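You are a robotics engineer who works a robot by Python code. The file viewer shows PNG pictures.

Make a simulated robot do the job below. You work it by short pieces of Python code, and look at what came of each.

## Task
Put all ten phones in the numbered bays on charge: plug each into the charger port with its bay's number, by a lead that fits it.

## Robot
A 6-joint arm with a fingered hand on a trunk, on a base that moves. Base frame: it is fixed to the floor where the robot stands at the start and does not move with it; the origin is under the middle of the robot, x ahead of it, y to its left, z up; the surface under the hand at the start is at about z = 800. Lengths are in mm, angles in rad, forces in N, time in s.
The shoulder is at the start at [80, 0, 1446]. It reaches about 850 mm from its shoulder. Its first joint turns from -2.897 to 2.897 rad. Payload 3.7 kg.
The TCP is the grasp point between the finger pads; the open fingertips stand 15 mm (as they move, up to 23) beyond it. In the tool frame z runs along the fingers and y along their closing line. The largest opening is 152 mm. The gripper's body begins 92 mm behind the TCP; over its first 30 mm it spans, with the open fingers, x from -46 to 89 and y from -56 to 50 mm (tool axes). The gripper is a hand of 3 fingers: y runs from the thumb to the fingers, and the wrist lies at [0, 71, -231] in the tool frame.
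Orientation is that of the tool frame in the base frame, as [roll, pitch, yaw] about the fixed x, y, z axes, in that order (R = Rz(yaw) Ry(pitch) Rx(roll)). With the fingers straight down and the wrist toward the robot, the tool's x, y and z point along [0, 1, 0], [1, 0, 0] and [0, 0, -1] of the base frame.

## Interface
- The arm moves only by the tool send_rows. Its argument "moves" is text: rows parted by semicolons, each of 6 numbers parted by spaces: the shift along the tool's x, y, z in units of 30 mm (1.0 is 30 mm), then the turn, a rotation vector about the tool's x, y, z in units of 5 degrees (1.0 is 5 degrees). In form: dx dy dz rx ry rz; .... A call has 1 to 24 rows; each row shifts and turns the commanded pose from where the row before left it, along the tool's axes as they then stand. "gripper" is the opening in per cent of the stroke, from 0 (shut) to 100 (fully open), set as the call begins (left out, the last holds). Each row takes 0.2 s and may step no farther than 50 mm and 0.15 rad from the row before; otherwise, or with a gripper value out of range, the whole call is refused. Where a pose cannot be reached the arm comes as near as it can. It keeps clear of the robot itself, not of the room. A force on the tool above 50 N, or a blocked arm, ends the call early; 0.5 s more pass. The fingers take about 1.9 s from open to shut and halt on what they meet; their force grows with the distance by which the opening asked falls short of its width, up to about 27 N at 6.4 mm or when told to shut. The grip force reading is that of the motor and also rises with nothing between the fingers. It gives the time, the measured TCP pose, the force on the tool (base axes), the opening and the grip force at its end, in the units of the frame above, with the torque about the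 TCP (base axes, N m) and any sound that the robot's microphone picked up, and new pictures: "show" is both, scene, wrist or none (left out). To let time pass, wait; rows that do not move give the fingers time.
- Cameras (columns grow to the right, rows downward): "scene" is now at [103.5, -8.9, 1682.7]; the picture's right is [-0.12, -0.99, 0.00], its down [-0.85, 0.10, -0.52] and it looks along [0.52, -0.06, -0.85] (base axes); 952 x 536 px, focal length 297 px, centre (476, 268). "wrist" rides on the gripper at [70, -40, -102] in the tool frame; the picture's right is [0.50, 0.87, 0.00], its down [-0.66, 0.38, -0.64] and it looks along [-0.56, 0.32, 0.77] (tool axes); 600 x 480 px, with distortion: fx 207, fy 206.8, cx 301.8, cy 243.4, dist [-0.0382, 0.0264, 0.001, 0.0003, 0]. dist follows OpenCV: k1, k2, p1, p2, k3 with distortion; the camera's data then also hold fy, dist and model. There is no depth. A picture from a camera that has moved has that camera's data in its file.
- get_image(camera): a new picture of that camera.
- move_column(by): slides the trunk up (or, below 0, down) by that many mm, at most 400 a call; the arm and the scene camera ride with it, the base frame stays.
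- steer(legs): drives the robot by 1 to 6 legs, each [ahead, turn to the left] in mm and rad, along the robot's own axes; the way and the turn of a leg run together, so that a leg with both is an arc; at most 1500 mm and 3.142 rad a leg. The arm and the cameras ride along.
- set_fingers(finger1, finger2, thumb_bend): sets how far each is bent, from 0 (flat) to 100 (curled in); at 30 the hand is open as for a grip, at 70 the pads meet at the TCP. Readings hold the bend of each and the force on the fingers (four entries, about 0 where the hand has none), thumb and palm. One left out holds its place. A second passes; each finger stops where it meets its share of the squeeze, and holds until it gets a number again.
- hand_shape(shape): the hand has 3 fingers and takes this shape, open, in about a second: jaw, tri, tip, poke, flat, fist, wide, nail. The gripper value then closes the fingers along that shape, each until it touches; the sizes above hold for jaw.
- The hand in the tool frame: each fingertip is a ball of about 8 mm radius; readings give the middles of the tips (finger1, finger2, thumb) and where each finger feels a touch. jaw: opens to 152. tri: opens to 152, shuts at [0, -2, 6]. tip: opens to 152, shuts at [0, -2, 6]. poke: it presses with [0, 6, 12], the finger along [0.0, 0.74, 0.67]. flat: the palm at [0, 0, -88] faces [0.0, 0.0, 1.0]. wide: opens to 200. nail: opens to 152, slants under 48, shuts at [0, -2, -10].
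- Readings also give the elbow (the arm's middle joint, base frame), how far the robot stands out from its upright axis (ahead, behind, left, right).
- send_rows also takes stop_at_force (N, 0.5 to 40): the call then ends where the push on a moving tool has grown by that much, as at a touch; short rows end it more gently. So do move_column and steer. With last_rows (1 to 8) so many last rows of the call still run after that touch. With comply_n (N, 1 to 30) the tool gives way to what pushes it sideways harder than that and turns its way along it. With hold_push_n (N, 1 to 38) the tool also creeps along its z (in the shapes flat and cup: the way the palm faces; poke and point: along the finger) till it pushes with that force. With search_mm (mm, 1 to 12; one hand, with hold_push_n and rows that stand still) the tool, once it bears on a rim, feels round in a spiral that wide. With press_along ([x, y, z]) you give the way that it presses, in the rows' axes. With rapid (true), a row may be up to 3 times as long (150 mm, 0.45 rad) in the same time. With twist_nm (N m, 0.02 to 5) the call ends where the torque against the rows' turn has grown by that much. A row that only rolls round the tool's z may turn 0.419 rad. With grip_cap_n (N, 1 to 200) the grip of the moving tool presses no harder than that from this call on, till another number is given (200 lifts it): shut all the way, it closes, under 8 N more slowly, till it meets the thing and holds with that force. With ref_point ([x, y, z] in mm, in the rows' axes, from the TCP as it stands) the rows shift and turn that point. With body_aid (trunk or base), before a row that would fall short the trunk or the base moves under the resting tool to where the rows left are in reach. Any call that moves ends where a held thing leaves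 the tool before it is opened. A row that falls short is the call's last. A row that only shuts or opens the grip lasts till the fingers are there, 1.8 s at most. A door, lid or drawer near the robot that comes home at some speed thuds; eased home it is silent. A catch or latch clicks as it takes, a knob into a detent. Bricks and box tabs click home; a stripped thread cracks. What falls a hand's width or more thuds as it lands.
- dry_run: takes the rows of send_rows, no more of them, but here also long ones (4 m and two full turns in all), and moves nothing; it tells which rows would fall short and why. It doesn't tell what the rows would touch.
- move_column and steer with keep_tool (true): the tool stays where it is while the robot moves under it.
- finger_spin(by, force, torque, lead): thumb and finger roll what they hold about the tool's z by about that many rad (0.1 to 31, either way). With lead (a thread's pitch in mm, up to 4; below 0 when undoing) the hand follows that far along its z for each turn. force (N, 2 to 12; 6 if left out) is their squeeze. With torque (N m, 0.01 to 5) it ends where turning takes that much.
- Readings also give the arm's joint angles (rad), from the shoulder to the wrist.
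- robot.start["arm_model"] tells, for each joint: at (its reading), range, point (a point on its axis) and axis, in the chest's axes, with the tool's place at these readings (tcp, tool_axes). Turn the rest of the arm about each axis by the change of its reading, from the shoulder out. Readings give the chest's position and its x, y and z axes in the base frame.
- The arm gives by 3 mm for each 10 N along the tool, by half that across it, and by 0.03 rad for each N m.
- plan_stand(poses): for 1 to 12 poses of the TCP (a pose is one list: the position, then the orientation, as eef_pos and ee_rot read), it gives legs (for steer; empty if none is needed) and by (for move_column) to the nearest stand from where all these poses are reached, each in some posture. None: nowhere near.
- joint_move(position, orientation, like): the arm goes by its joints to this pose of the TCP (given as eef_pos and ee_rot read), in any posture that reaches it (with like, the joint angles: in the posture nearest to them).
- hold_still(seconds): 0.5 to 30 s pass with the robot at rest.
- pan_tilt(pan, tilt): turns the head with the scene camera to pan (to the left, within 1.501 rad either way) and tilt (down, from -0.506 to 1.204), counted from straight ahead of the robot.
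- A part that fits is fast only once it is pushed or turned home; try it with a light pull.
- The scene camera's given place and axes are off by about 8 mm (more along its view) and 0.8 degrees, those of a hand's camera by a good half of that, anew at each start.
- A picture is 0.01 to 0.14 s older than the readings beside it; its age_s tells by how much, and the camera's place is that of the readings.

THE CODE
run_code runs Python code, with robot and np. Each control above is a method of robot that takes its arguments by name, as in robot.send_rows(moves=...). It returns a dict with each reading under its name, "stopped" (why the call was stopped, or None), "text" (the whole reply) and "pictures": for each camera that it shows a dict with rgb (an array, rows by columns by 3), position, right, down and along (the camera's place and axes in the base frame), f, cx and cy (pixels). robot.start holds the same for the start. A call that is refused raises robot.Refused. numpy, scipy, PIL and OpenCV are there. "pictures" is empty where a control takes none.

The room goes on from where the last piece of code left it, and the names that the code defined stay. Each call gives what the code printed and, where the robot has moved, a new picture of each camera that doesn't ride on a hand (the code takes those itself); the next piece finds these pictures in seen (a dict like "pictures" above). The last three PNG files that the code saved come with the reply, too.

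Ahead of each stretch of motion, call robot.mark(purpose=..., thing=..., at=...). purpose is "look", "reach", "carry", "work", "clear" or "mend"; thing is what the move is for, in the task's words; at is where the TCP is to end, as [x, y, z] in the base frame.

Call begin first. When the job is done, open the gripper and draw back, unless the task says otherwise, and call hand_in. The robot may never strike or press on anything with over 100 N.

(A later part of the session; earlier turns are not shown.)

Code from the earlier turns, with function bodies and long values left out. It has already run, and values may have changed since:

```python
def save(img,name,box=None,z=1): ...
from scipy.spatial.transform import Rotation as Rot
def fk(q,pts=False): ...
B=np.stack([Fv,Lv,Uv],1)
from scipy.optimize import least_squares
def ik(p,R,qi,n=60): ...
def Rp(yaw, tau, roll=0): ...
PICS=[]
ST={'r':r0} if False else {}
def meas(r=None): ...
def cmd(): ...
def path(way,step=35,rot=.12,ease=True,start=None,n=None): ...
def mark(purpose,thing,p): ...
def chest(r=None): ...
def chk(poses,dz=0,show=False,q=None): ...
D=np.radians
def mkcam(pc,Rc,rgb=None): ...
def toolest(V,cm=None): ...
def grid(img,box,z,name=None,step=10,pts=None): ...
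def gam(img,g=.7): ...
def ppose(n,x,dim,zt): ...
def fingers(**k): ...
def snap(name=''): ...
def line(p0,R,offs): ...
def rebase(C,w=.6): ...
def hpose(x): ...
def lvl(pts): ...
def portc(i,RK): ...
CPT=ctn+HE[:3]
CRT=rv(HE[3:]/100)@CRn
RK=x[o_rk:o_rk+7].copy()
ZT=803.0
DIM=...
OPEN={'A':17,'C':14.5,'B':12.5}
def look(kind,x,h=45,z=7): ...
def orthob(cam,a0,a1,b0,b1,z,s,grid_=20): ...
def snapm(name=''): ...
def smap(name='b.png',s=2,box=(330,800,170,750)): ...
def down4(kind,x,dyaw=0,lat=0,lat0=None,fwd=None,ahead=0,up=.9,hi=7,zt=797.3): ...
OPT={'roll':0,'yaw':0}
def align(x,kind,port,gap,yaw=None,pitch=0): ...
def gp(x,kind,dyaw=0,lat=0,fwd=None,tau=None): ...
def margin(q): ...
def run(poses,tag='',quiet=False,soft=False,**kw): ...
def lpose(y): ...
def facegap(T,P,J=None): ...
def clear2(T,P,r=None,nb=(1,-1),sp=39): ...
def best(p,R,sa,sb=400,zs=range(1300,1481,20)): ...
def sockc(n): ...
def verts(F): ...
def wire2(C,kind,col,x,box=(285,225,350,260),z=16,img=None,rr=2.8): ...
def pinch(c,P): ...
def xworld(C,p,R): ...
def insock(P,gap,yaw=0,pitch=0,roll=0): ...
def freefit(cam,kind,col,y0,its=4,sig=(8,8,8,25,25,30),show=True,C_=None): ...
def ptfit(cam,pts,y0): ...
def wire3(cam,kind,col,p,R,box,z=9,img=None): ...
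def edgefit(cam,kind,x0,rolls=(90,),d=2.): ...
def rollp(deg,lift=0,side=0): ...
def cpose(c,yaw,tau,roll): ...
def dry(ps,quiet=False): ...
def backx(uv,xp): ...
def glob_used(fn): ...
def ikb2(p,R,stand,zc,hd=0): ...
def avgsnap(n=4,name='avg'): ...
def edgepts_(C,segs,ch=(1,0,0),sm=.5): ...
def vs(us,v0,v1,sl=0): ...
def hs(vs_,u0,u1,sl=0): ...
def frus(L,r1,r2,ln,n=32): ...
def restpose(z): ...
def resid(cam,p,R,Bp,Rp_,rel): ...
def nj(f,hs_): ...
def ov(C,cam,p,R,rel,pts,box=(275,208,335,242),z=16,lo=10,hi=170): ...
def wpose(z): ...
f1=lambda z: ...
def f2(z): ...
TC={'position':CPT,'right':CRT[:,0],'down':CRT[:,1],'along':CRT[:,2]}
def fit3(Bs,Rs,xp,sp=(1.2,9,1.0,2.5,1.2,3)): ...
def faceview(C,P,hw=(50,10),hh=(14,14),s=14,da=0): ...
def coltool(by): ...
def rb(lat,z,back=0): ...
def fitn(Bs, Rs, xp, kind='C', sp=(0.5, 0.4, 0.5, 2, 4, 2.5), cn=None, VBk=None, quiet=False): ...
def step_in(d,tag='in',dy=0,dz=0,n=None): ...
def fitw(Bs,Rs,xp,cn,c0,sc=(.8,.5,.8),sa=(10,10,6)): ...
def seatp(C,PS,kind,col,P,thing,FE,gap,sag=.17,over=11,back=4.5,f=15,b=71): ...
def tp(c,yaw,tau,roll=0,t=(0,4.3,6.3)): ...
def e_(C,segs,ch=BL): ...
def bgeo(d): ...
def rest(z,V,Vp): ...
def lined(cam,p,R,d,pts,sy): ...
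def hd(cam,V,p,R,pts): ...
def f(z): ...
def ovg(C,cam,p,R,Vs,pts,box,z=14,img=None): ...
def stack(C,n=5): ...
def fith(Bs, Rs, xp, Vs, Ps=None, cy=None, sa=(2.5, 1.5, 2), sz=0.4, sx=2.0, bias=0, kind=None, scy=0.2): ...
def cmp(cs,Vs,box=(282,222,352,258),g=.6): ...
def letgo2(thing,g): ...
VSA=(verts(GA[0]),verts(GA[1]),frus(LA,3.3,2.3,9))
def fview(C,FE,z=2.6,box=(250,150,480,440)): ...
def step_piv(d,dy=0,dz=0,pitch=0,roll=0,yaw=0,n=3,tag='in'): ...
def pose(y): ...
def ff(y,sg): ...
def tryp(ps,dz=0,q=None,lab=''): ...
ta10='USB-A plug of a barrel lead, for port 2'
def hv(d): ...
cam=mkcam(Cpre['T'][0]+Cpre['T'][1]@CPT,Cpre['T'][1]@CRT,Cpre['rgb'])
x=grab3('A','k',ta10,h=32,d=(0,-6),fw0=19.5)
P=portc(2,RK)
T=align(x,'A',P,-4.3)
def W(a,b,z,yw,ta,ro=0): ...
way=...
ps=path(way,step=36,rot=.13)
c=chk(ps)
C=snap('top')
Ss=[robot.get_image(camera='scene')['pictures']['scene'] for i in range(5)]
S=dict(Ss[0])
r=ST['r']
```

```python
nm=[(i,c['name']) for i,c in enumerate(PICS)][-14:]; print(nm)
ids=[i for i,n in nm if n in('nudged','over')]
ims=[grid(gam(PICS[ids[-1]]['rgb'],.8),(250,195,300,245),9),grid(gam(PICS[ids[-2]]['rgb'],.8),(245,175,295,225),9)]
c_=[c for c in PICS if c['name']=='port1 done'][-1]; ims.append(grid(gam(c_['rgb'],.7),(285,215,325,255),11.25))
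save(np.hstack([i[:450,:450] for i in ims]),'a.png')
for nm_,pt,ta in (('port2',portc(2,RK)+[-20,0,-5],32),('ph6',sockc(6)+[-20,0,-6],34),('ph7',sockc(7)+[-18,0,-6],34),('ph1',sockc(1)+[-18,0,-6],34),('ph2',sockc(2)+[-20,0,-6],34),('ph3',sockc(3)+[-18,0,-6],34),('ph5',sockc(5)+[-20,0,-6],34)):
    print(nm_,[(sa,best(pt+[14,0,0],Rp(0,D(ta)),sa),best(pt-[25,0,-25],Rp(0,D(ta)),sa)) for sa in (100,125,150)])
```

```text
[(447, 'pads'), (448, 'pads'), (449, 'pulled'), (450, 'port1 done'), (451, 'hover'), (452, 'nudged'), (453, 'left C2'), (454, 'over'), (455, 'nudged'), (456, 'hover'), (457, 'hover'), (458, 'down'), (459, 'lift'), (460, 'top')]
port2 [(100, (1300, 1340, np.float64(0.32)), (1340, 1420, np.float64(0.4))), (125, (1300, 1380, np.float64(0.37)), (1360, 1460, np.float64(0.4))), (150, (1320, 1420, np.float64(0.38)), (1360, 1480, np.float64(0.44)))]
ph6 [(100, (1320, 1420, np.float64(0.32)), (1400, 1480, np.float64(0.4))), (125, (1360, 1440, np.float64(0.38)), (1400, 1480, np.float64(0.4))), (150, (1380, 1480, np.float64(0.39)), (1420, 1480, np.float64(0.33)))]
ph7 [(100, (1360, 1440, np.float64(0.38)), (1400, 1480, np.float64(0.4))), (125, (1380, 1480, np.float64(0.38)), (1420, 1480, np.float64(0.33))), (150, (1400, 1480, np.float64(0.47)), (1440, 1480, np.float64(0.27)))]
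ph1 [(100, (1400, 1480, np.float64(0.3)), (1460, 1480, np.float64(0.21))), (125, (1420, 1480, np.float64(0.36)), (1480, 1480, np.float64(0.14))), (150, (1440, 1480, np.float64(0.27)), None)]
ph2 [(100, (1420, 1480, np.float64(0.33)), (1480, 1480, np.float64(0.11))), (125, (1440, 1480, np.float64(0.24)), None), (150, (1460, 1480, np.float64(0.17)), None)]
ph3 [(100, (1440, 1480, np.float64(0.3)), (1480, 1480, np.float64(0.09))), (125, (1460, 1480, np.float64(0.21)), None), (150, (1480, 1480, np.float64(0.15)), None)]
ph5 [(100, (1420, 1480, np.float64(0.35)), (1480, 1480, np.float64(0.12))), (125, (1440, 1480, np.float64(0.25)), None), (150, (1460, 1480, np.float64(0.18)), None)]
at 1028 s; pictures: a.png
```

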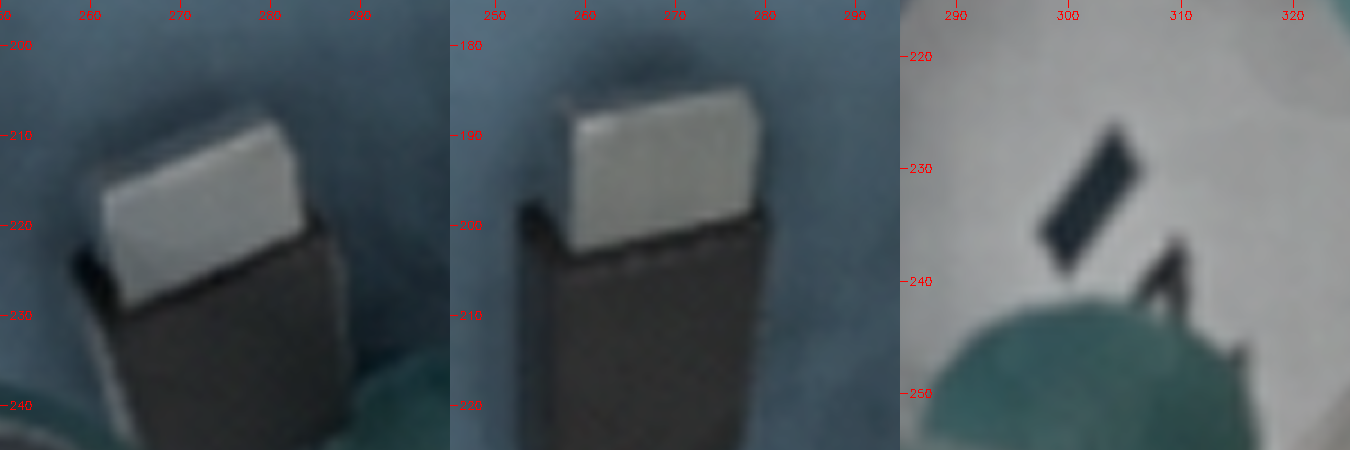

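```python
q0=np.array(ST['r']['joint angles']); pc,Rc=chest(); res=[]
for a_ in (420,450,480,510):
  for z_ in (1100,1140,1180,1210):
    bestm=(-1,)
    for yw in (-10,10,30,50,70):
      for ta in (70,85,100,115):
        T=W(a_,610,z_,yw,ta); q,e=ik(Rc.T@(T[0]-pc),Rc.T@T[1],q0,n=50)
        if e<2e-3 and margin(q)>bestm[0]: bestm=(round(margin(q),2),yw,ta,q.round(2).tolist())
    print(a_,z_,round(np.linalg.norm([650-a_,55,z_-806])),bestm)
print(robot.start['arm_model'])
```

```text
420 1100 377 (np.float64(0.5), 30, 115, [-1.95, -0.59, 0.0, 2.07, -1.32, -1.43, 1.62])
420 1140 409 (np.float64(0.34), 30, 115, [-1.95, -0.61, 0.0, 2.23, -1.3, -1.46, 1.49])
420 1180 442 (np.float64(0.18), 30, 115, [-1.95, -0.61, 0.0, 2.38, -1.29, -1.5, 1.34])
420 1210 468 (np.float64(0.15), 10, 115, [-1.93, -0.31, 0.0, 2.34, -1.42, -1.86, 1.16])
450 1100 360 (np.float64(0.52), 70, 115, [0.15, -0.53, 0.0, 2.04, 1.31, -1.34, -1.56])
450 1140 393 (np.float64(0.36), 70, 115, [0.15, -0.54, 0.0, 2.2, 1.28, -1.38, -1.42])
450 1180 428 (np.float64(0.31), 10, 115, [-1.76, -0.36, 0.0, 2.26, -1.33, -1.69, 1.26])
450 1210 454 (np.float64(0.21), 10, 115, [-1.76, -0.33, 0.0, 2.36, -1.35, -1.72, 1.14])
480 1100 344 (np.float64(0.57), 10, 115, [-1.59, -0.38, 0.0, 1.96, -1.31, -1.44, 1.52])
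480 1140 379 (np.float64(0.45), 10, 115, [-1.59, -0.39, 0.0, 2.12, -1.29, -1.48, 1.38])
480 1180 414 (np.float64(0.3), 10, 115, [-1.59, -0.37, 0.0, 2.26, -1.28, -1.53, 1.23])
480 1210 442 (np.float64(0.2), 10, 115, [-1.59, -0.35, 0.0, 2.36, -1.28, -1.56, 1.1])
510 1100 330 (np.float64(0.62), 70, 115, [0.1, -0.35, 0.0, 1.94, 1.29, -1.32, -1.48])
510 1140 366 (np.float64(0.47), 70, 115, [0.1, -0.35, 0.0, 2.1, 1.26, -1.36, -1.33])
510 1180 403 (np.float64(0.32), 70, 115, [0.1, -0.34, 0.0, 2.24, 1.23, -1.42, -1.18])
510 1210 431 (np.float64(0.25), -10, 115, [-1.46, -0.09, 0.0, 2.15, -1.37, -1.76, 1.11])
{'at': [0.16284, 0.86673, 0.0, 0.45431, -0.11537, -2.0101, -0.17436], 'range': [[-2.86234, 2.86234], [-1.15192, 2.16421], [0.0, 0.0], [0.03491, 2.56563], [-2.86234, 2.86234], [-2.00713, 0.95993], [-3.00197, 3.00197]], 'point': [[79.9, 0.0, 98.3], [79.9, 0.0, 0.1], [157.0, -12.6, -66.2], [359.1, -45.8, -194.1], [430.6, -57.6, -248.8], [600.7, -85.5, -292.8], [555.7, -85.5, -346.4]], 'axis': [[0.0, 0.0, -1.0], [-0.1621, -0.9868, 0.0], [0.0, 0.0, 0.0], [-0.1621, -0.9868, 0.0], [0.9562, -0.1571, -0.2471], [-0.1329, -0.9848, 0.1115], [-0.6427, 0.0, -0.7661]], 'slides': [False, False, False, False, False, False, False], 'tcp': [530.0, -85.5, -523.3], 'tool_axes': [[0.0, 1.0, 0.0], [1.0, 0.0, 0.0001], [0.0001, 0.0, -1.0]]}
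at 1028 s; pictures: none, as the robot has not moved
```

```python
way=[W(482,600,1172,0,104)]
ps=path(way,step=20,rot=.08); c=chk(ps); print(len(ps),c[:2]); dry(ps)
mark('carry',ta10,way[0][0])
r=run(ps,'draw out')
C=snap('top'); save(gam(C['rgb'],.8),'a.png',z=1.5); S=smap('b.png',box=(330,830,380,760),s=2.2); print(lvl(r['fingertips'][:2]),lvl(r['touch'][:2]),r['bend'])
```

```text
6 (np.float64(0.132), np.float64(0.0))
dry: ok
draw out t 1029.6 stop None p [ 480.51  600.28 1176.8 ] err [-1.49  0.28  4.8 ] rerr [-0.29 -0.14  0.12] F [ 0.05 -0.42  0.  ] ff [11.6, 14.8, 0.0, 0.0, 0.1, 0.1] zc 1428.3
[array([ 2.8, 13.8, 11. ]), array([-7.6, -6. , 19.3])] [array([7.5, 7.9, 5.2]), array([-3.6, -2. , 18.1])] [71.0, 79.0, 100.0]
at 1030 s; pictures: scene, a.png, b.png
```

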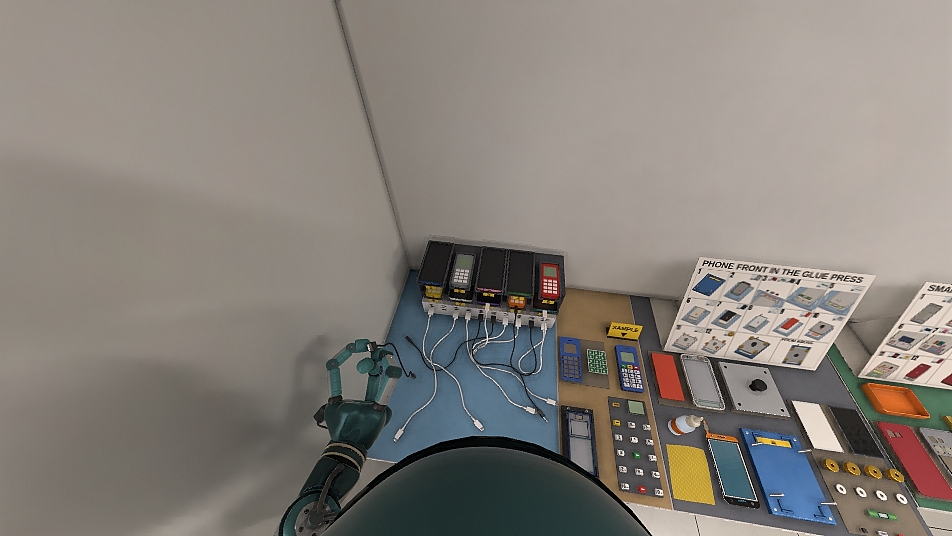

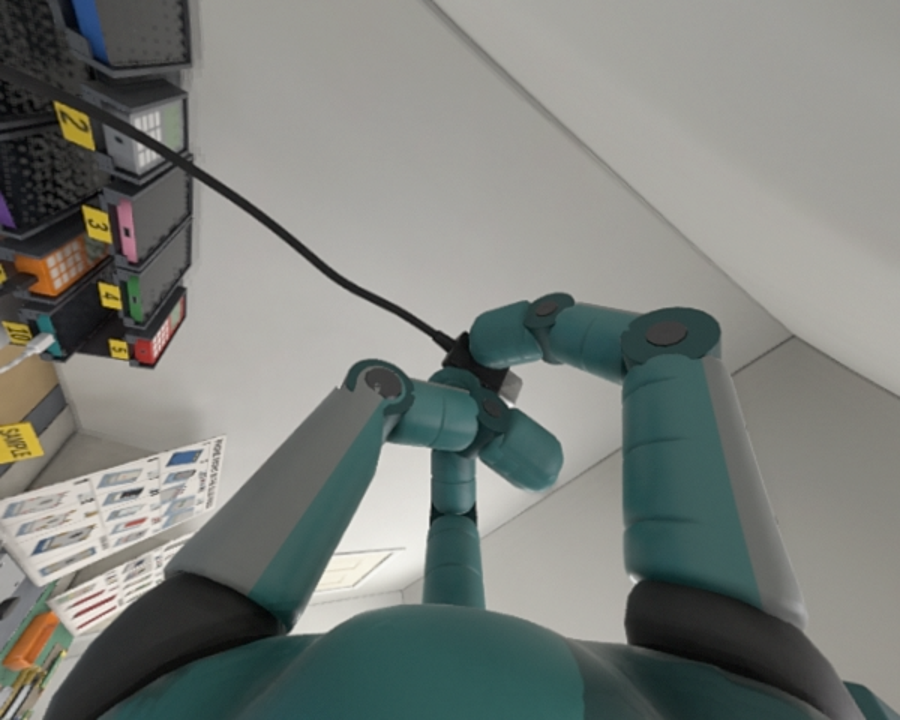

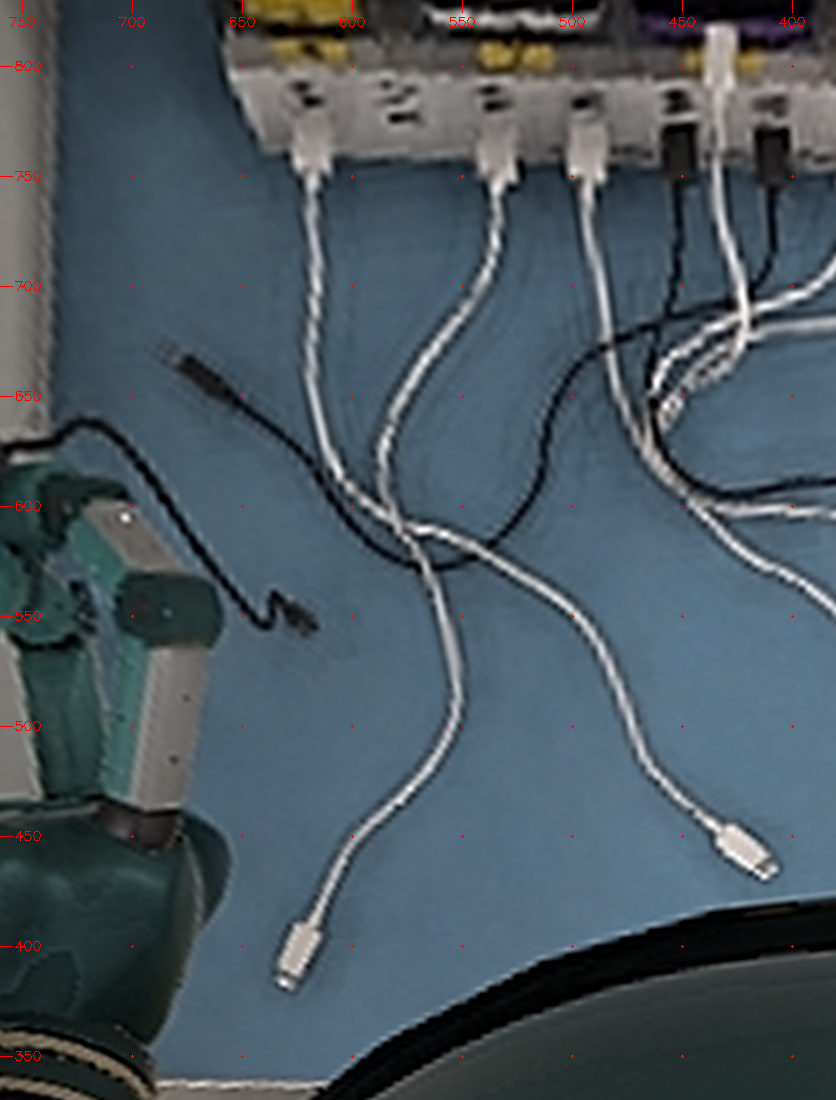

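```python
Cs=stack(C,4)
Bs=np.array([(309.5,220.3),(304,226),(297,238),(294.3,242),(337,249),(335,253.5),(333,258.5)],float)
Ps=np.array([(342,248.5),(346,252),(348,255.5),(346,261),(343.5,267.5),(338,266)],float)
Rs=np.array([(293,220),(300,225),(288,225.5),(295,231.5),(289.5,221.5)],float)
cn=np.mean(lvl(r['touch'][:2]),0); t1,t2=lvl(r['touch'][:2]); out=[]
def ff(z):
    p,R=hpose(z); pl,Rl=lpose(z); hsz=np.array([11.95,7.85,3.5]); ds=[]
    for t in (t1,t2):
        q=Rl.T@(t-pl)+[11.95,0,0]; d=abs(q)-hsz; ds.append(np.linalg.norm(np.maximum(d,0))+min(d.max(),0))
    return np.r_[hd(TC,VSA[0],p,R,Bs)/.4,hd(TC,VSA[1],p,R,Ps)/.4,hd(TC,VSA[2],p,R,Rs)/.6,np.array(ds)/1.0]
for ro in (-90,-60,-35):
    for yw in (-10,10):
        so=least_squares(ff,[12,3,18,yw,35,ro],jac=nj(ff,[.1,.1,.1,.3,.3,.3]),x_scale=[1,1,1,3,3,3]); out.append((so.cost,so.x)); print(round(so.cost,1),so.x.round(1))
xh=min(out,key=lambda t:t[0])[1]
save(ovg(Cs,TC,*hpose(xh),VSA,np.r_[Bs,Ps,Rs],(270,200,370,290),z=9,img=gam(Cs['rgb'].astype(np.uint8),.6)),'a.png')
```

```text
noise 2.445854113733474
35.1 [ 14.5   1.3  19.4  -2.7  45.7 -79.8]
35.1 [ 14.5   1.3  19.4  -2.7  45.7 -79.8]
35.1 [ 14.5   1.3  19.4  -2.7  45.7 -79.8]
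35.1 [ 14.5   1.3  19.4  -2.7  45.7 -79.8]
35.1 [ 14.5   1.3  19.4  -2.7  45.7 -79.8]
35.1 [ 14.5   1.3  19.4  -2.7  45.7 -79.8]
at 1030 s; pictures: a.png
```

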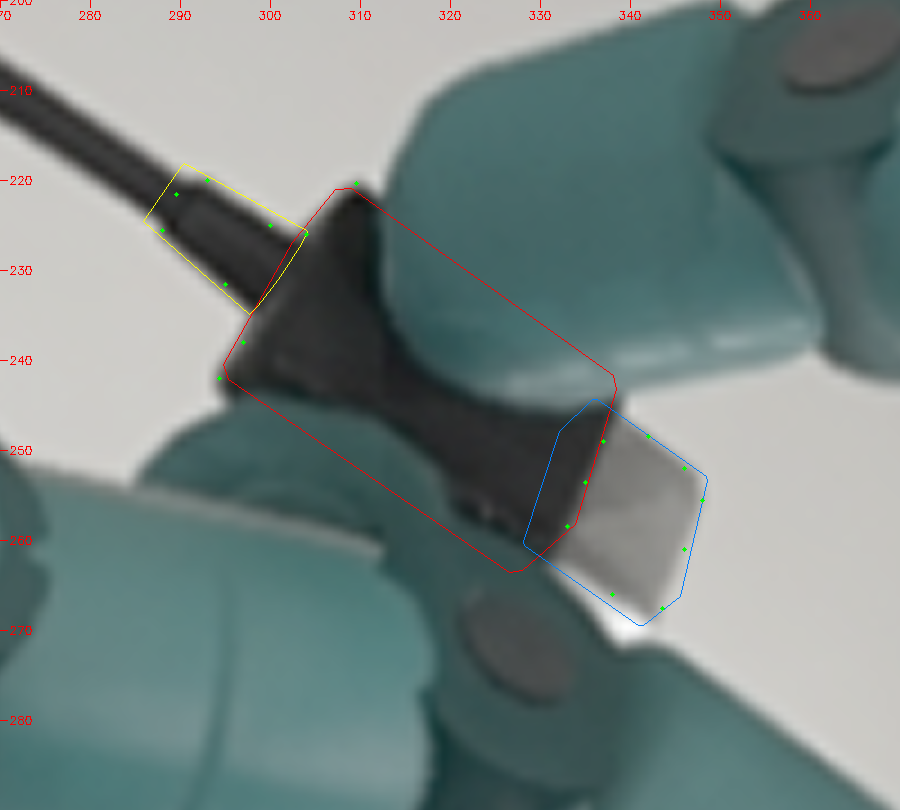

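```python
Rf=Rp(D(-10),D(12),D(24)); ph,Rh=hpose(xh)
Vw=np.vstack(VSA)@Rh.T+ph; zl=(Vw@Rf.T)[:,2].min(); print('plug low',zl,'tips',[(Rf@np.array(t))[2]-8 for t in r['fingertips']], 'knuckle2',(Rf@np.array([-30,17,-24]))[2]-10)
print(Rot.from_matrix(Rf@Rh).as_euler('ZYX',degrees=True))
pf=np.array([518,420,ZT-zl]); print(pf)
way=[W(472,592,1105,8,90),W(462,565,1025,10,70),W(472,500,945,5,50,8),W(500,440,865,-5,26,20),(pf+[0,0,8],Rf)]
ps=path(way,step=38,rot=.13); c=chk(ps+[(pf,Rf)]); print(len(ps),c[:2]); print(np.round([margin(q) for q in c[2]],2)); dry(ps[:24])
```

```text
plug low -3.443244163608567 tips [np.float64(6.351482852461615), np.float64(8.466821261695728), np.float64(36.37443264823769)] knuckle2 2.472801121566105
[-23.96 -24.31 -54.23]
[518.   420.   806.44]
15 (np.float64(0.0), np.float64(0.054))
[0.18 0.2  0.18 0.16 0.15 0.15 0.15 0.18 0.23 0.28 0.16 0.06 0.   0.   0.   0.  ]
dry: row 8, 9, 10, 11, 12, 13, 14, 15 (row 8: the arm would meet the robot's body; short by 11.0 mm and 0.035 rad; the last pose is in reach with the trunk moved by 50.0 mm; with body_aid the robot looks for a place from which the rows are in reach)
at 1030 s; pictures: scene
```

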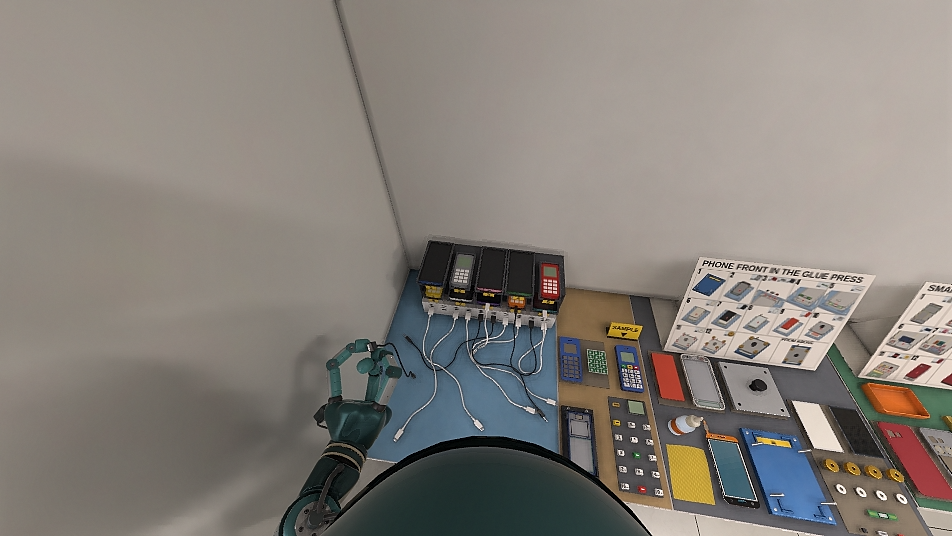

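```python
for ta,ro in ((18,24),(22,24),(26,24),(22,18),(26,30)):
    m,q=ikb2(np.array([520,420,808.]),Rp(D(-8),D(ta),D(ro)),(173.5,398.5),1428.3,hd=.019); print(ta,ro,round(m,2))
Rf=Rp(D(-8),D(23),D(24)); zl=(Vw@Rf.T)[:,2].min(); print(zl,Rot.from_matrix(Rf@Rh).as_euler('ZYX',degrees=True),[(Rf@np.array(t))[2]-8 for t in r['fingertips']],(Rf@np.array([-30,17,-24]))[2]-10)
pf=np.array([520,420,ZT-zl])
way=[W(474,594,1105,8,90),W(474,578,1025,10,70),W(495,535,945,5,50,6),W(515,455,862,-4,34,18),(pf+[0,0,8],Rf)]
ps=path(way,step=36,rot=.13); c=chk(ps+[(pf,Rf)]); print(len(ps),c[:2]); print(np.round([margin(q) for q in c[2]],2)); dry(ps[:23]+[(pf,Rf)])
```

```text
18 24 0.07
22 24 0.14
26 24 0.22
22 18 0.15
26 30 0.19
-3.719936595784291 [-28.09 -33.92 -50.87] [np.float64(7.244352314051001), np.float64(7.905049215070747), np.float64(39.270812526381455)] 4.048214379398715
15 (np.float64(0.135), np.float64(0.0))
[0.18 0.2  0.19 0.18 0.17 0.18 0.2  0.23 0.28 0.34 0.33 0.27 0.2  0.15 0.13 0.16]
dry: row 10, 11, 12, 13, 14, 15, 16 (row 10: the arm would meet the robot's body; short by 33.0 mm and 0.105 rad; another posture of the arm reaches the last pose; with body_aid the robot looks for a place from which the rows are in reach)
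at 1030 s; pictures: scene
```

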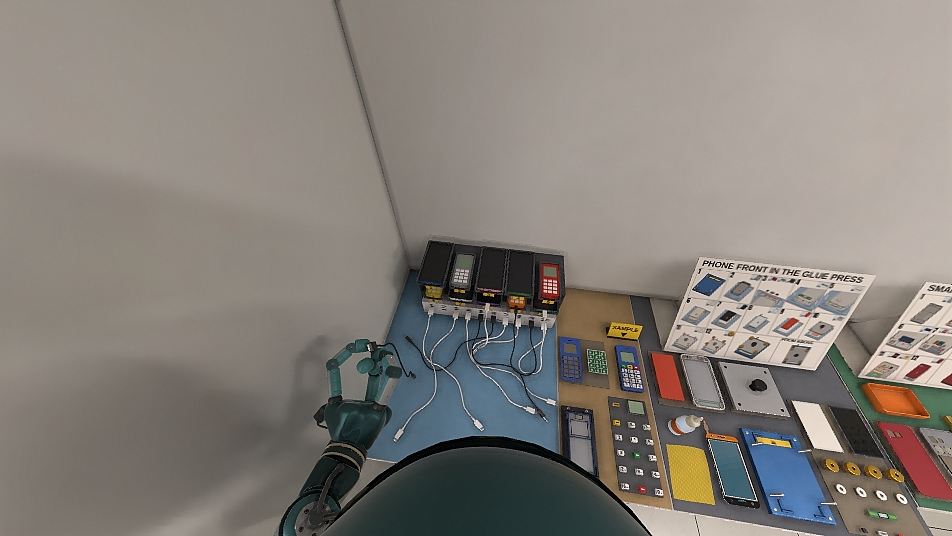

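```python
print(c[2].round(2))
way=[W(474,596,1105,8,90),W(476,590,1025,10,70),W(505,570,945,5,48,0),W(535,505,872,-2,32,8),W(528,445,835,-6,26,19),(pf+[0,0,8],Rf)]
ps=path(way,step=36,rot=.13); c=chk(ps+[(pf,Rf)]); print(len(ps),c[:2]); print(c[2].round(2)); dry(ps[:23]+[(pf,Rf)])
```

```text
[[-1.6  -0.27  0.    2.33 -1.13 -1.82  1.14]
 [-1.6  -0.32  0.    2.36 -1.01 -1.81  1.16]
 [-1.58 -0.37  0.    2.38 -0.88 -1.77  1.17]
 [-1.51 -0.39  0.    2.39 -0.74 -1.76  1.14]
 [-1.42 -0.41  0.    2.39 -0.6  -1.74  1.09]
 [-1.29 -0.42  0.    2.38 -0.45 -1.71  1.02]
 [-1.09 -0.44  0.    2.37 -0.29 -1.66  0.91]
 [-0.88 -0.44  0.    2.34 -0.14 -1.65  0.77]
 [-0.67 -0.42  0.    2.28 -0.   -1.66  0.62]
 [-0.42 -0.42  0.    2.22  0.13 -1.65  0.43]
 [-0.18 -0.4   0.    2.14  0.23 -1.68  0.24]
 [ 0.02 -0.34  0.    2.02  0.3  -1.74  0.08]
 [ 0.19 -0.26  0.    1.87  0.34 -1.81 -0.06]
 [ 0.29 -0.19  0.    1.73  0.36 -1.86 -0.15]
 [ 0.33 -0.15  0.    1.66  0.36 -1.87 -0.19]
 [ 0.33 -0.15  0.    1.62  0.35 -1.84 -0.2 ]]
16 (np.float64(0.135), np.float64(0.0))
[[-1.6  -0.26  0.    2.33 -1.13 -1.82  1.14]
 [-1.6  -0.31  0.    2.35 -1.01 -1.81  1.16]
 [-1.58 -0.36  0.    2.37 -0.88 -1.77  1.16]
 [-1.51 -0.37  0.    2.38 -0.74 -1.76  1.13]
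 [-1.41 -0.38  0.    2.37 -0.6  -1.75  1.08]
 [-1.29 -0.37  0.    2.36 -0.46 -1.74  1.01]
 [-1.14 -0.35  0.    2.32 -0.32 -1.76  0.92]
 [-0.99 -0.3   0.    2.27 -0.2  -1.8   0.84]
 [-0.86 -0.25  0.    2.2  -0.1  -1.84  0.76]
 [-0.67 -0.26  0.    2.14  0.01 -1.82  0.64]
 [-0.48 -0.24  0.    2.07  0.11 -1.82  0.51]
 [-0.31 -0.19  0.    1.96  0.18 -1.84  0.4 ]
 [-0.1  -0.21  0.    1.9   0.27 -1.83  0.21]
 [ 0.12 -0.19  0.    1.81  0.32 -1.85  0.02]
 [ 0.26 -0.17  0.    1.71  0.35 -1.86 -0.13]
 [ 0.33 -0.15  0.    1.66  0.36 -1.87 -0.19]
 [ 0.33 -0.15  0.    1.62  0.35 -1.84 -0.2 ]]
dry: ok
at 1030 s; pictures: scene
```

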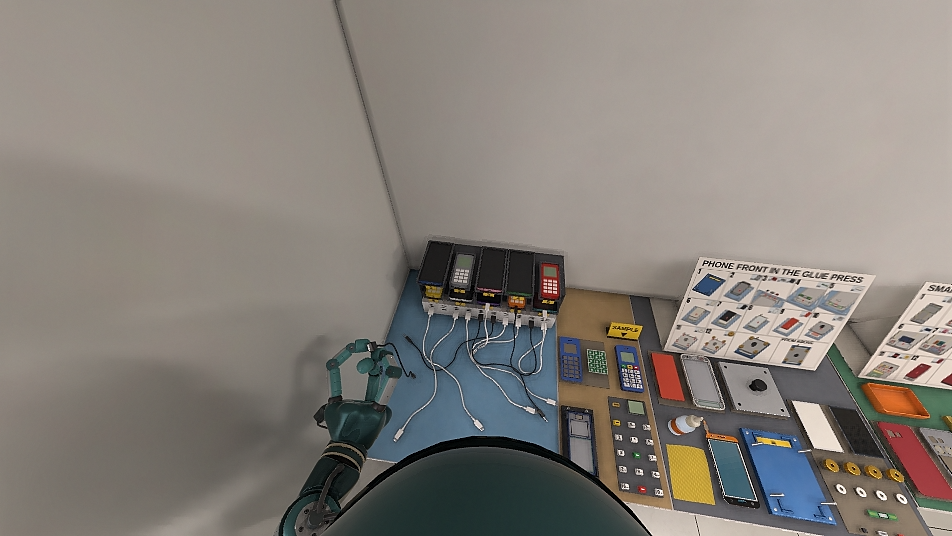

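```python
mark('mend',ta10,pf)
r=run(ps,'lower')
C=snap('low'); save(gam(C['rgb'],.8),'a.png',z=1.5); S=smap('b.png',box=(330,830,330,760),s=2.2); print(lvl(r['fingertips'][:2]),lvl(r['touch'][:2]),r['bend'])
```

```text
lower t 1033.6 stop None p [519.19 417.96 820.4 ] err [-0.81 -2.04  5.68] rerr [ 0.11 -0.08  0.24] F [ 0.65  0.51 -0.1 ] ff [11.1, 14.3, 0.0, 0.0, 0.0, 0.1] zc 1428.3
[array([ 2.8, 13.8, 11. ]), array([-7.6, -6. , 19.3])] [array([6.6, 7.6, 5.2]), array([-3.2, -1.1, 17.9])] [71.0, 79.0, 100.0]
at 1035 s; pictures: scene, a.png, b.png
```

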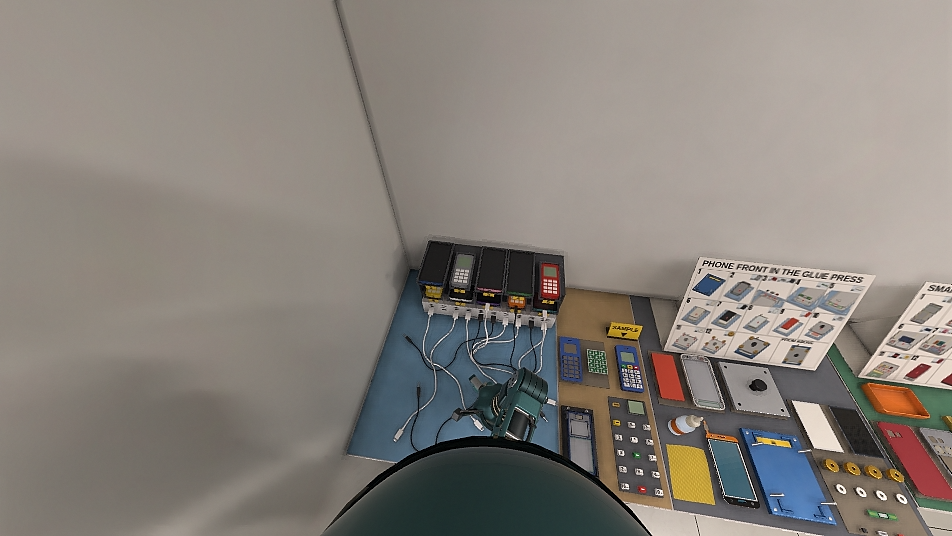

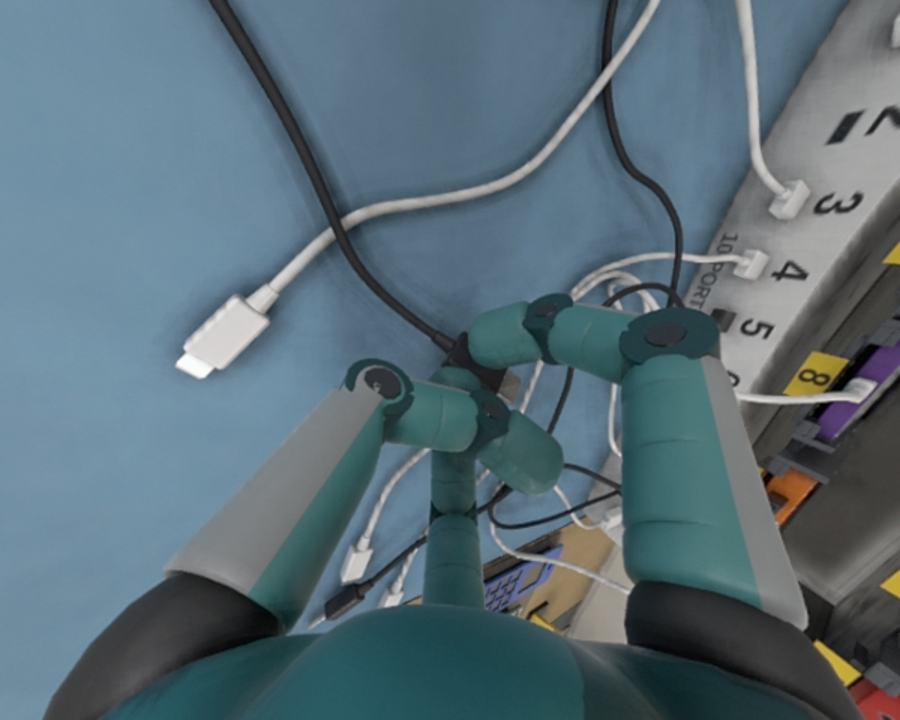

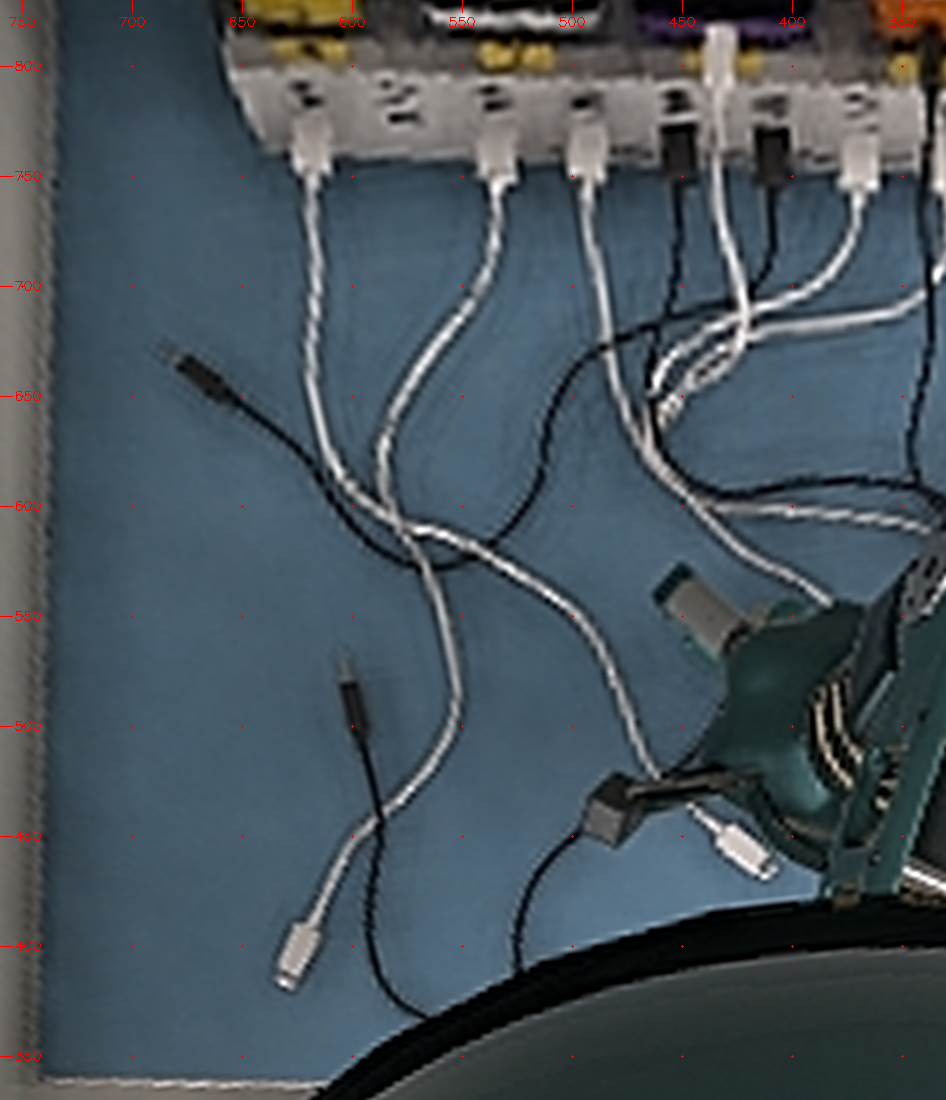

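```python
rebase(C,.8); p,R=cmd(); print(p)
r=run(path([(np.r_[p[:2],810],R)],step=5,ease=False),'down',quiet=True)
r=run(line(np.r_[p[:2],810],R,[(0,0,-d) for d in (1,2,3,4,5,6,5.5)]),'touch',stop_at_force=1.2,last_rows=1)
p=meas()[0]; ST['cmd']=(B@p,B@R)
xA=np.array([536,412,D(-28)]); G=gp(xA,'A',0,0,20.5)
ps=[(p+[0,0,.1],R),(p+[0,0,.3],R),(p+[0,0,2],R),(p+[0,0,9],R)]; ps+=path([(G[0]+[0,0,32],G[1])],start=ps[-1],n=5)
print(chk(ps)[:2])
r=run(ps,'let go',gripper=OPEN['A'],grip_cap_n=200); fingers(thumb_bend=100)
C=snap('hover'); rebase(C,.8); cam=mkcam(cmd()[0]+cmd()[1]@CPT,cmd()[1]@CRT,C['rgb']); C['cam']=cam
save(gam(C['rgb'],.8),'a.png',z=1.5); save(gam(orthob(cam,460,600,360,480,806,6),.8),'b.png')
```

```text
[519.15 418.65 818.89]
{'stopped in row 7': 'the held thing left the tool; the commanded pose is now the measured one'}
touch t 1037.9 stop stopped in row 7: the held thing left the tool; the commanded pose is now the measured one p [519.53 419.22 806.1 ] err [0. 0. 0.] rerr [0. 0. 0.] F [ 0.01  0.5  -0.6 ] ff [10.2, 12.0, 0.1, 0.1, 0.1, 0.1] zc 1428.3
(np.float64(0.132), np.float64(0.0))
Traceback (most recent call last):
  File "code574", line 8, in <module>
    r=run(ps,'let go',gripper=OPEN['A'],grip_cap_n=200); fingers(thumb_bend=100)
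  File "code197", line 9, in run
    r=upd(robot.send_rows(moves=';'.join(torows(ch)),**kw))
          ~~~~~~~~~~~~~~~^^^^^^^^^^^^^^^^^^^^^^^^^^^^^^^^^
Refused: row 6 steps farther than a row can; nothing moved
at 1038 s; pictures: scene
```

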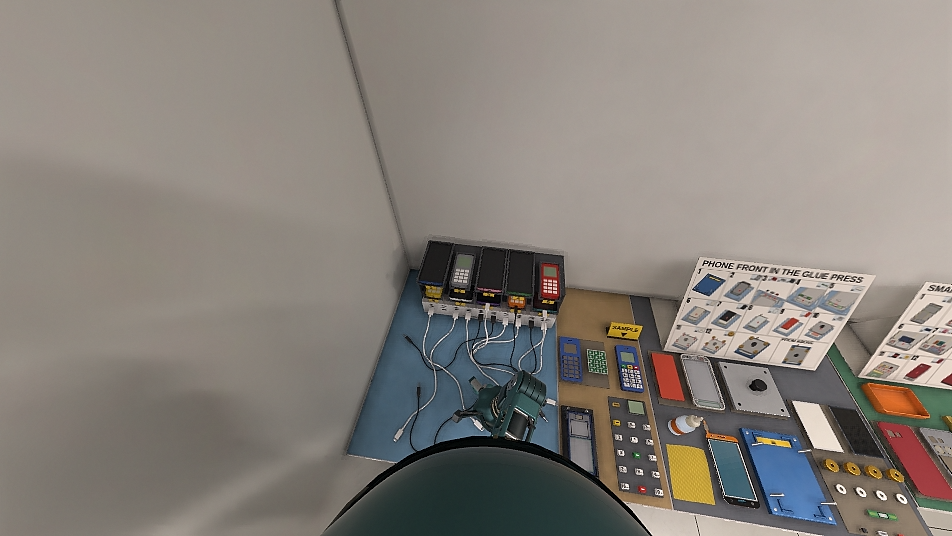

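```python
C=snapm('touch'); r=ST['r']; print(r['bend'],r['finger forces'],lvl(r['fingertips'][:2]),r.get('touch'))
save(grid(gam(C['rgb'],.7),(250,180,380,290),7),'a.png')
```

```text
[71.0, 80.0, 100.0] [10.2, 12.0, 0.1, 0.1, 0.1, 0.1] [array([ 2.8, 13.8, 11. ]), array([-7.6, -6. , 19.3])] [[6.8, 7.6, -1.0], [-1.9, 6.1, -16.3], None]
at 1038 s; pictures: a.png
```

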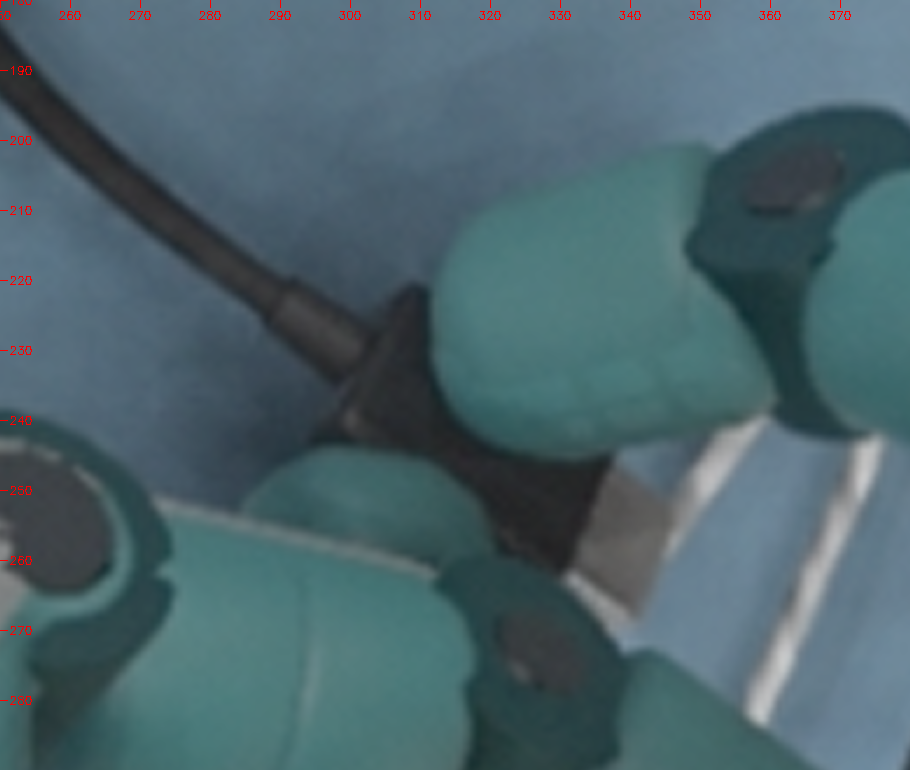

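```python
p,R=cmd()
ps=[(p+[0,0,.1],R),(p+[0,0,.3],R),(p+[0,0,2],R),(p+[0,0,9],R)]; ps+=path([(G[0]+[0,0,32],G[1])],start=ps[-1],step=12,rot=.125)
print(chk(ps)[:2])
r=run(ps,'let go',gripper=OPEN['A'],grip_cap_n=200); fingers(thumb_bend=100)
C=snap('hover'); rebase(C,.8); cam=mkcam(cmd()[0]+cmd()[1]@CPT,cmd()[1]@CRT,C['rgb']); C['cam']=cam
save(gam(C['rgb'],.8),'a.png',z=1.5); save(gam(orthob(cam,460,600,360,480,806,6),.8),'b.png')
```

```text
(np.float64(0.132), np.float64(0.0))
let go t 1040.6 stop None p [517.6  420.33 828.5 ] err [-0.3 -1.3  0.9] rerr [-0.17 -0.31  0.21] F [-0.3  -1.04 -0.4 ] ff [0.0, 0.0, 0.0, 0.0, 0.0, 0.1] zc 1428.3
fingers None [69.0, 69.0, 94.0] [(21.1, -9.7), (22.0, -10.0), (-24.9, -35.1)] [0.1, 0.0, 0.0, 0.0, 0.1, 0.1]
at 1042 s; pictures: scene, a.png, b.png
```

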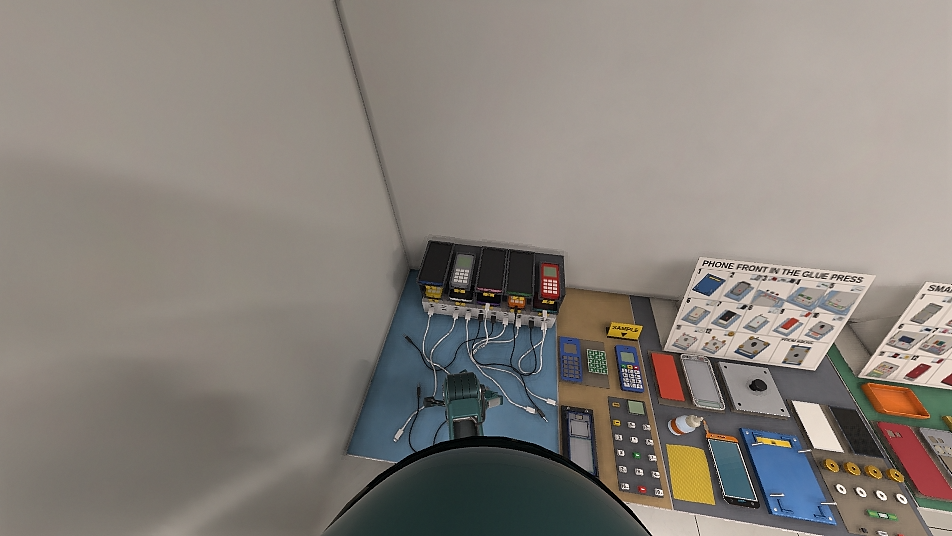

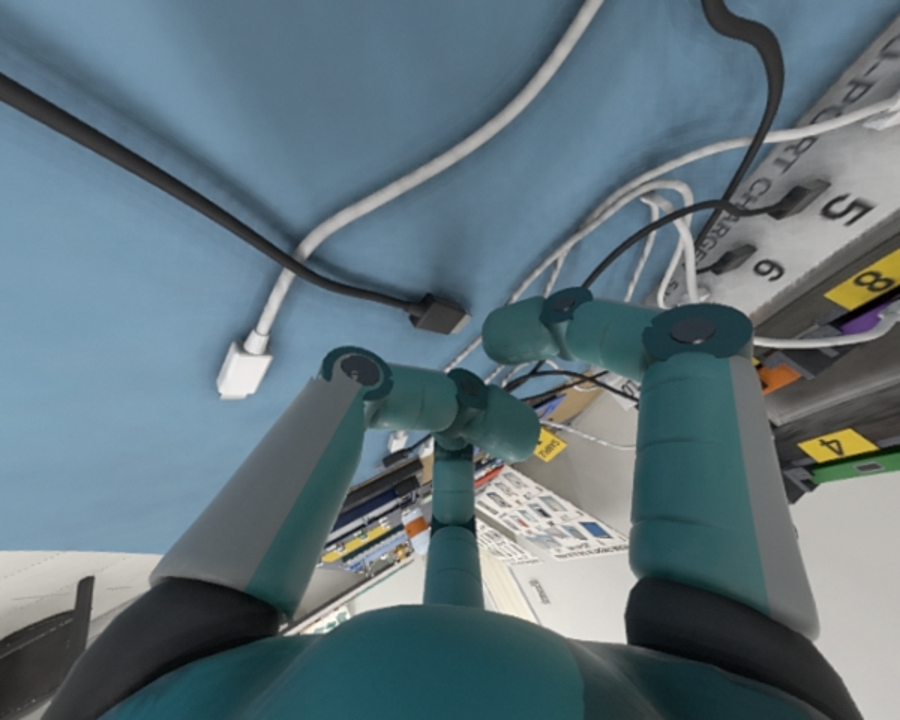

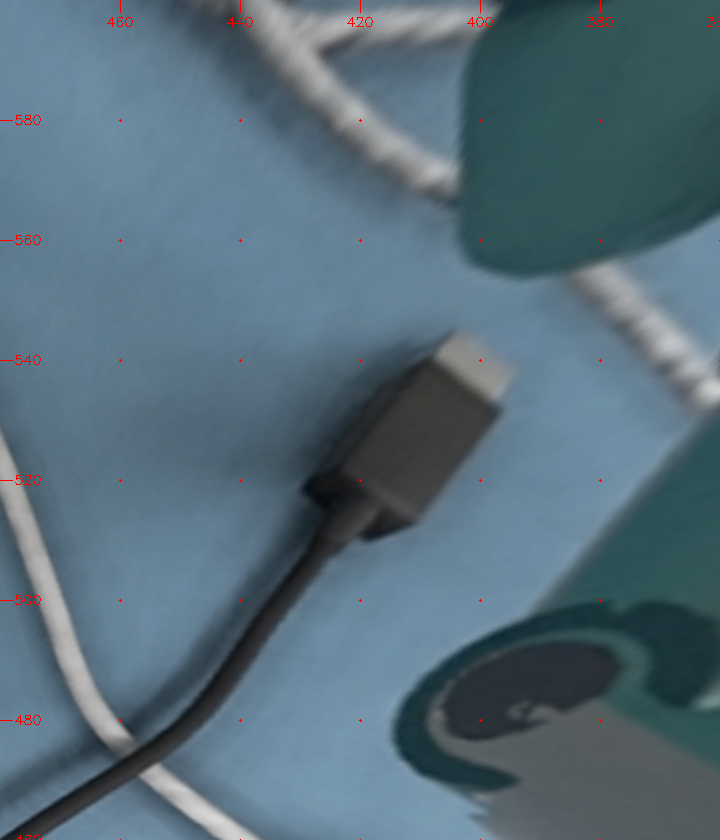

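```python
xA=look('A',np.array([533.5,406,D(-40)]))
y,PSx=edgefit(PICS[-1]['cam'],'A',xA,rolls=(0,))
```

```text
plug [533.79 406.85] -38.7 shift [0.29 0.85] 0.73 159 162
[(np.float64(95.4), [533.4, 407.5, -38.5, 0.8, 2.5]), (np.float64(94.5), [533.4, 407.5, -38.9, 1.0, 2.2]), (np.float64(94.5), [533.4, 407.5, -38.9, 1.0, 2.2])]
at 1042 s; pictures: a.png
```

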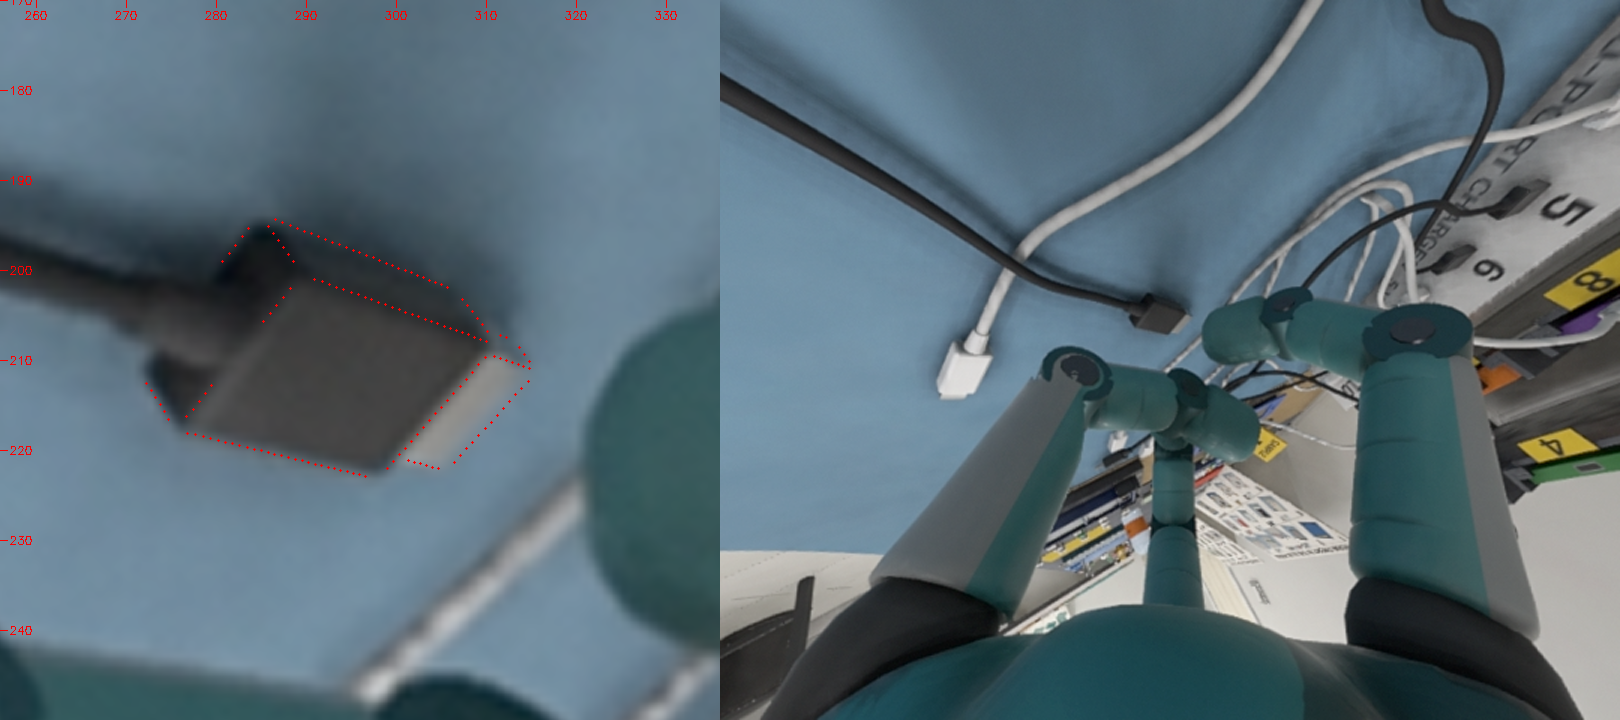

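```python
xA=np.array([533.6,407.1,D(-38.7)]); mark('mend',ta10,gp(xA,'A',fwd=20.5)[0])
ok=down4('A',xA,0,0,None,20.5,up=1.6,zt=797.3)
Cpre=PICS[-1]; Cpre['T']=toolest(Cpre); cam=mkcam(Cpre['T'][0]+Cpre['T'][1]@CPT,Cpre['T'][1]@CRT,Cpre['rgb']); pq,Rq=ppose(0,xA,DIM['A'],ZT)
save(ovg(Cpre,cam,pq,Rq,VSA,[],(270,205,360,270),z=10),'a.png'); xpre=xworld(Cpre,pq,Rq); print(xpre, lvl(ST['r']['fingertips'][:2]))
```

```text
{'a touch in row 4; it went on from row 7': ''}
touch t 1045.2 stop None p [516.34 421.3  798.7 ] err [-1.26  1.39  3.6 ] rerr [0.13 0.25 0.03] F [ 0.01 -0.64  0.3 ] ff [0.1, 0.0, 0.0, 0.0, 0.0, 0.1] zc 1428.3
z 798.6 ok True []
[21.92 -0.16  6.46 -0.04 -3.7   0.06] [array([ 4.6, 18.1, 13.9]), array([  4.3, -19.2,  14. ])]
at 1045 s; pictures: scene, b.png, a.png
```

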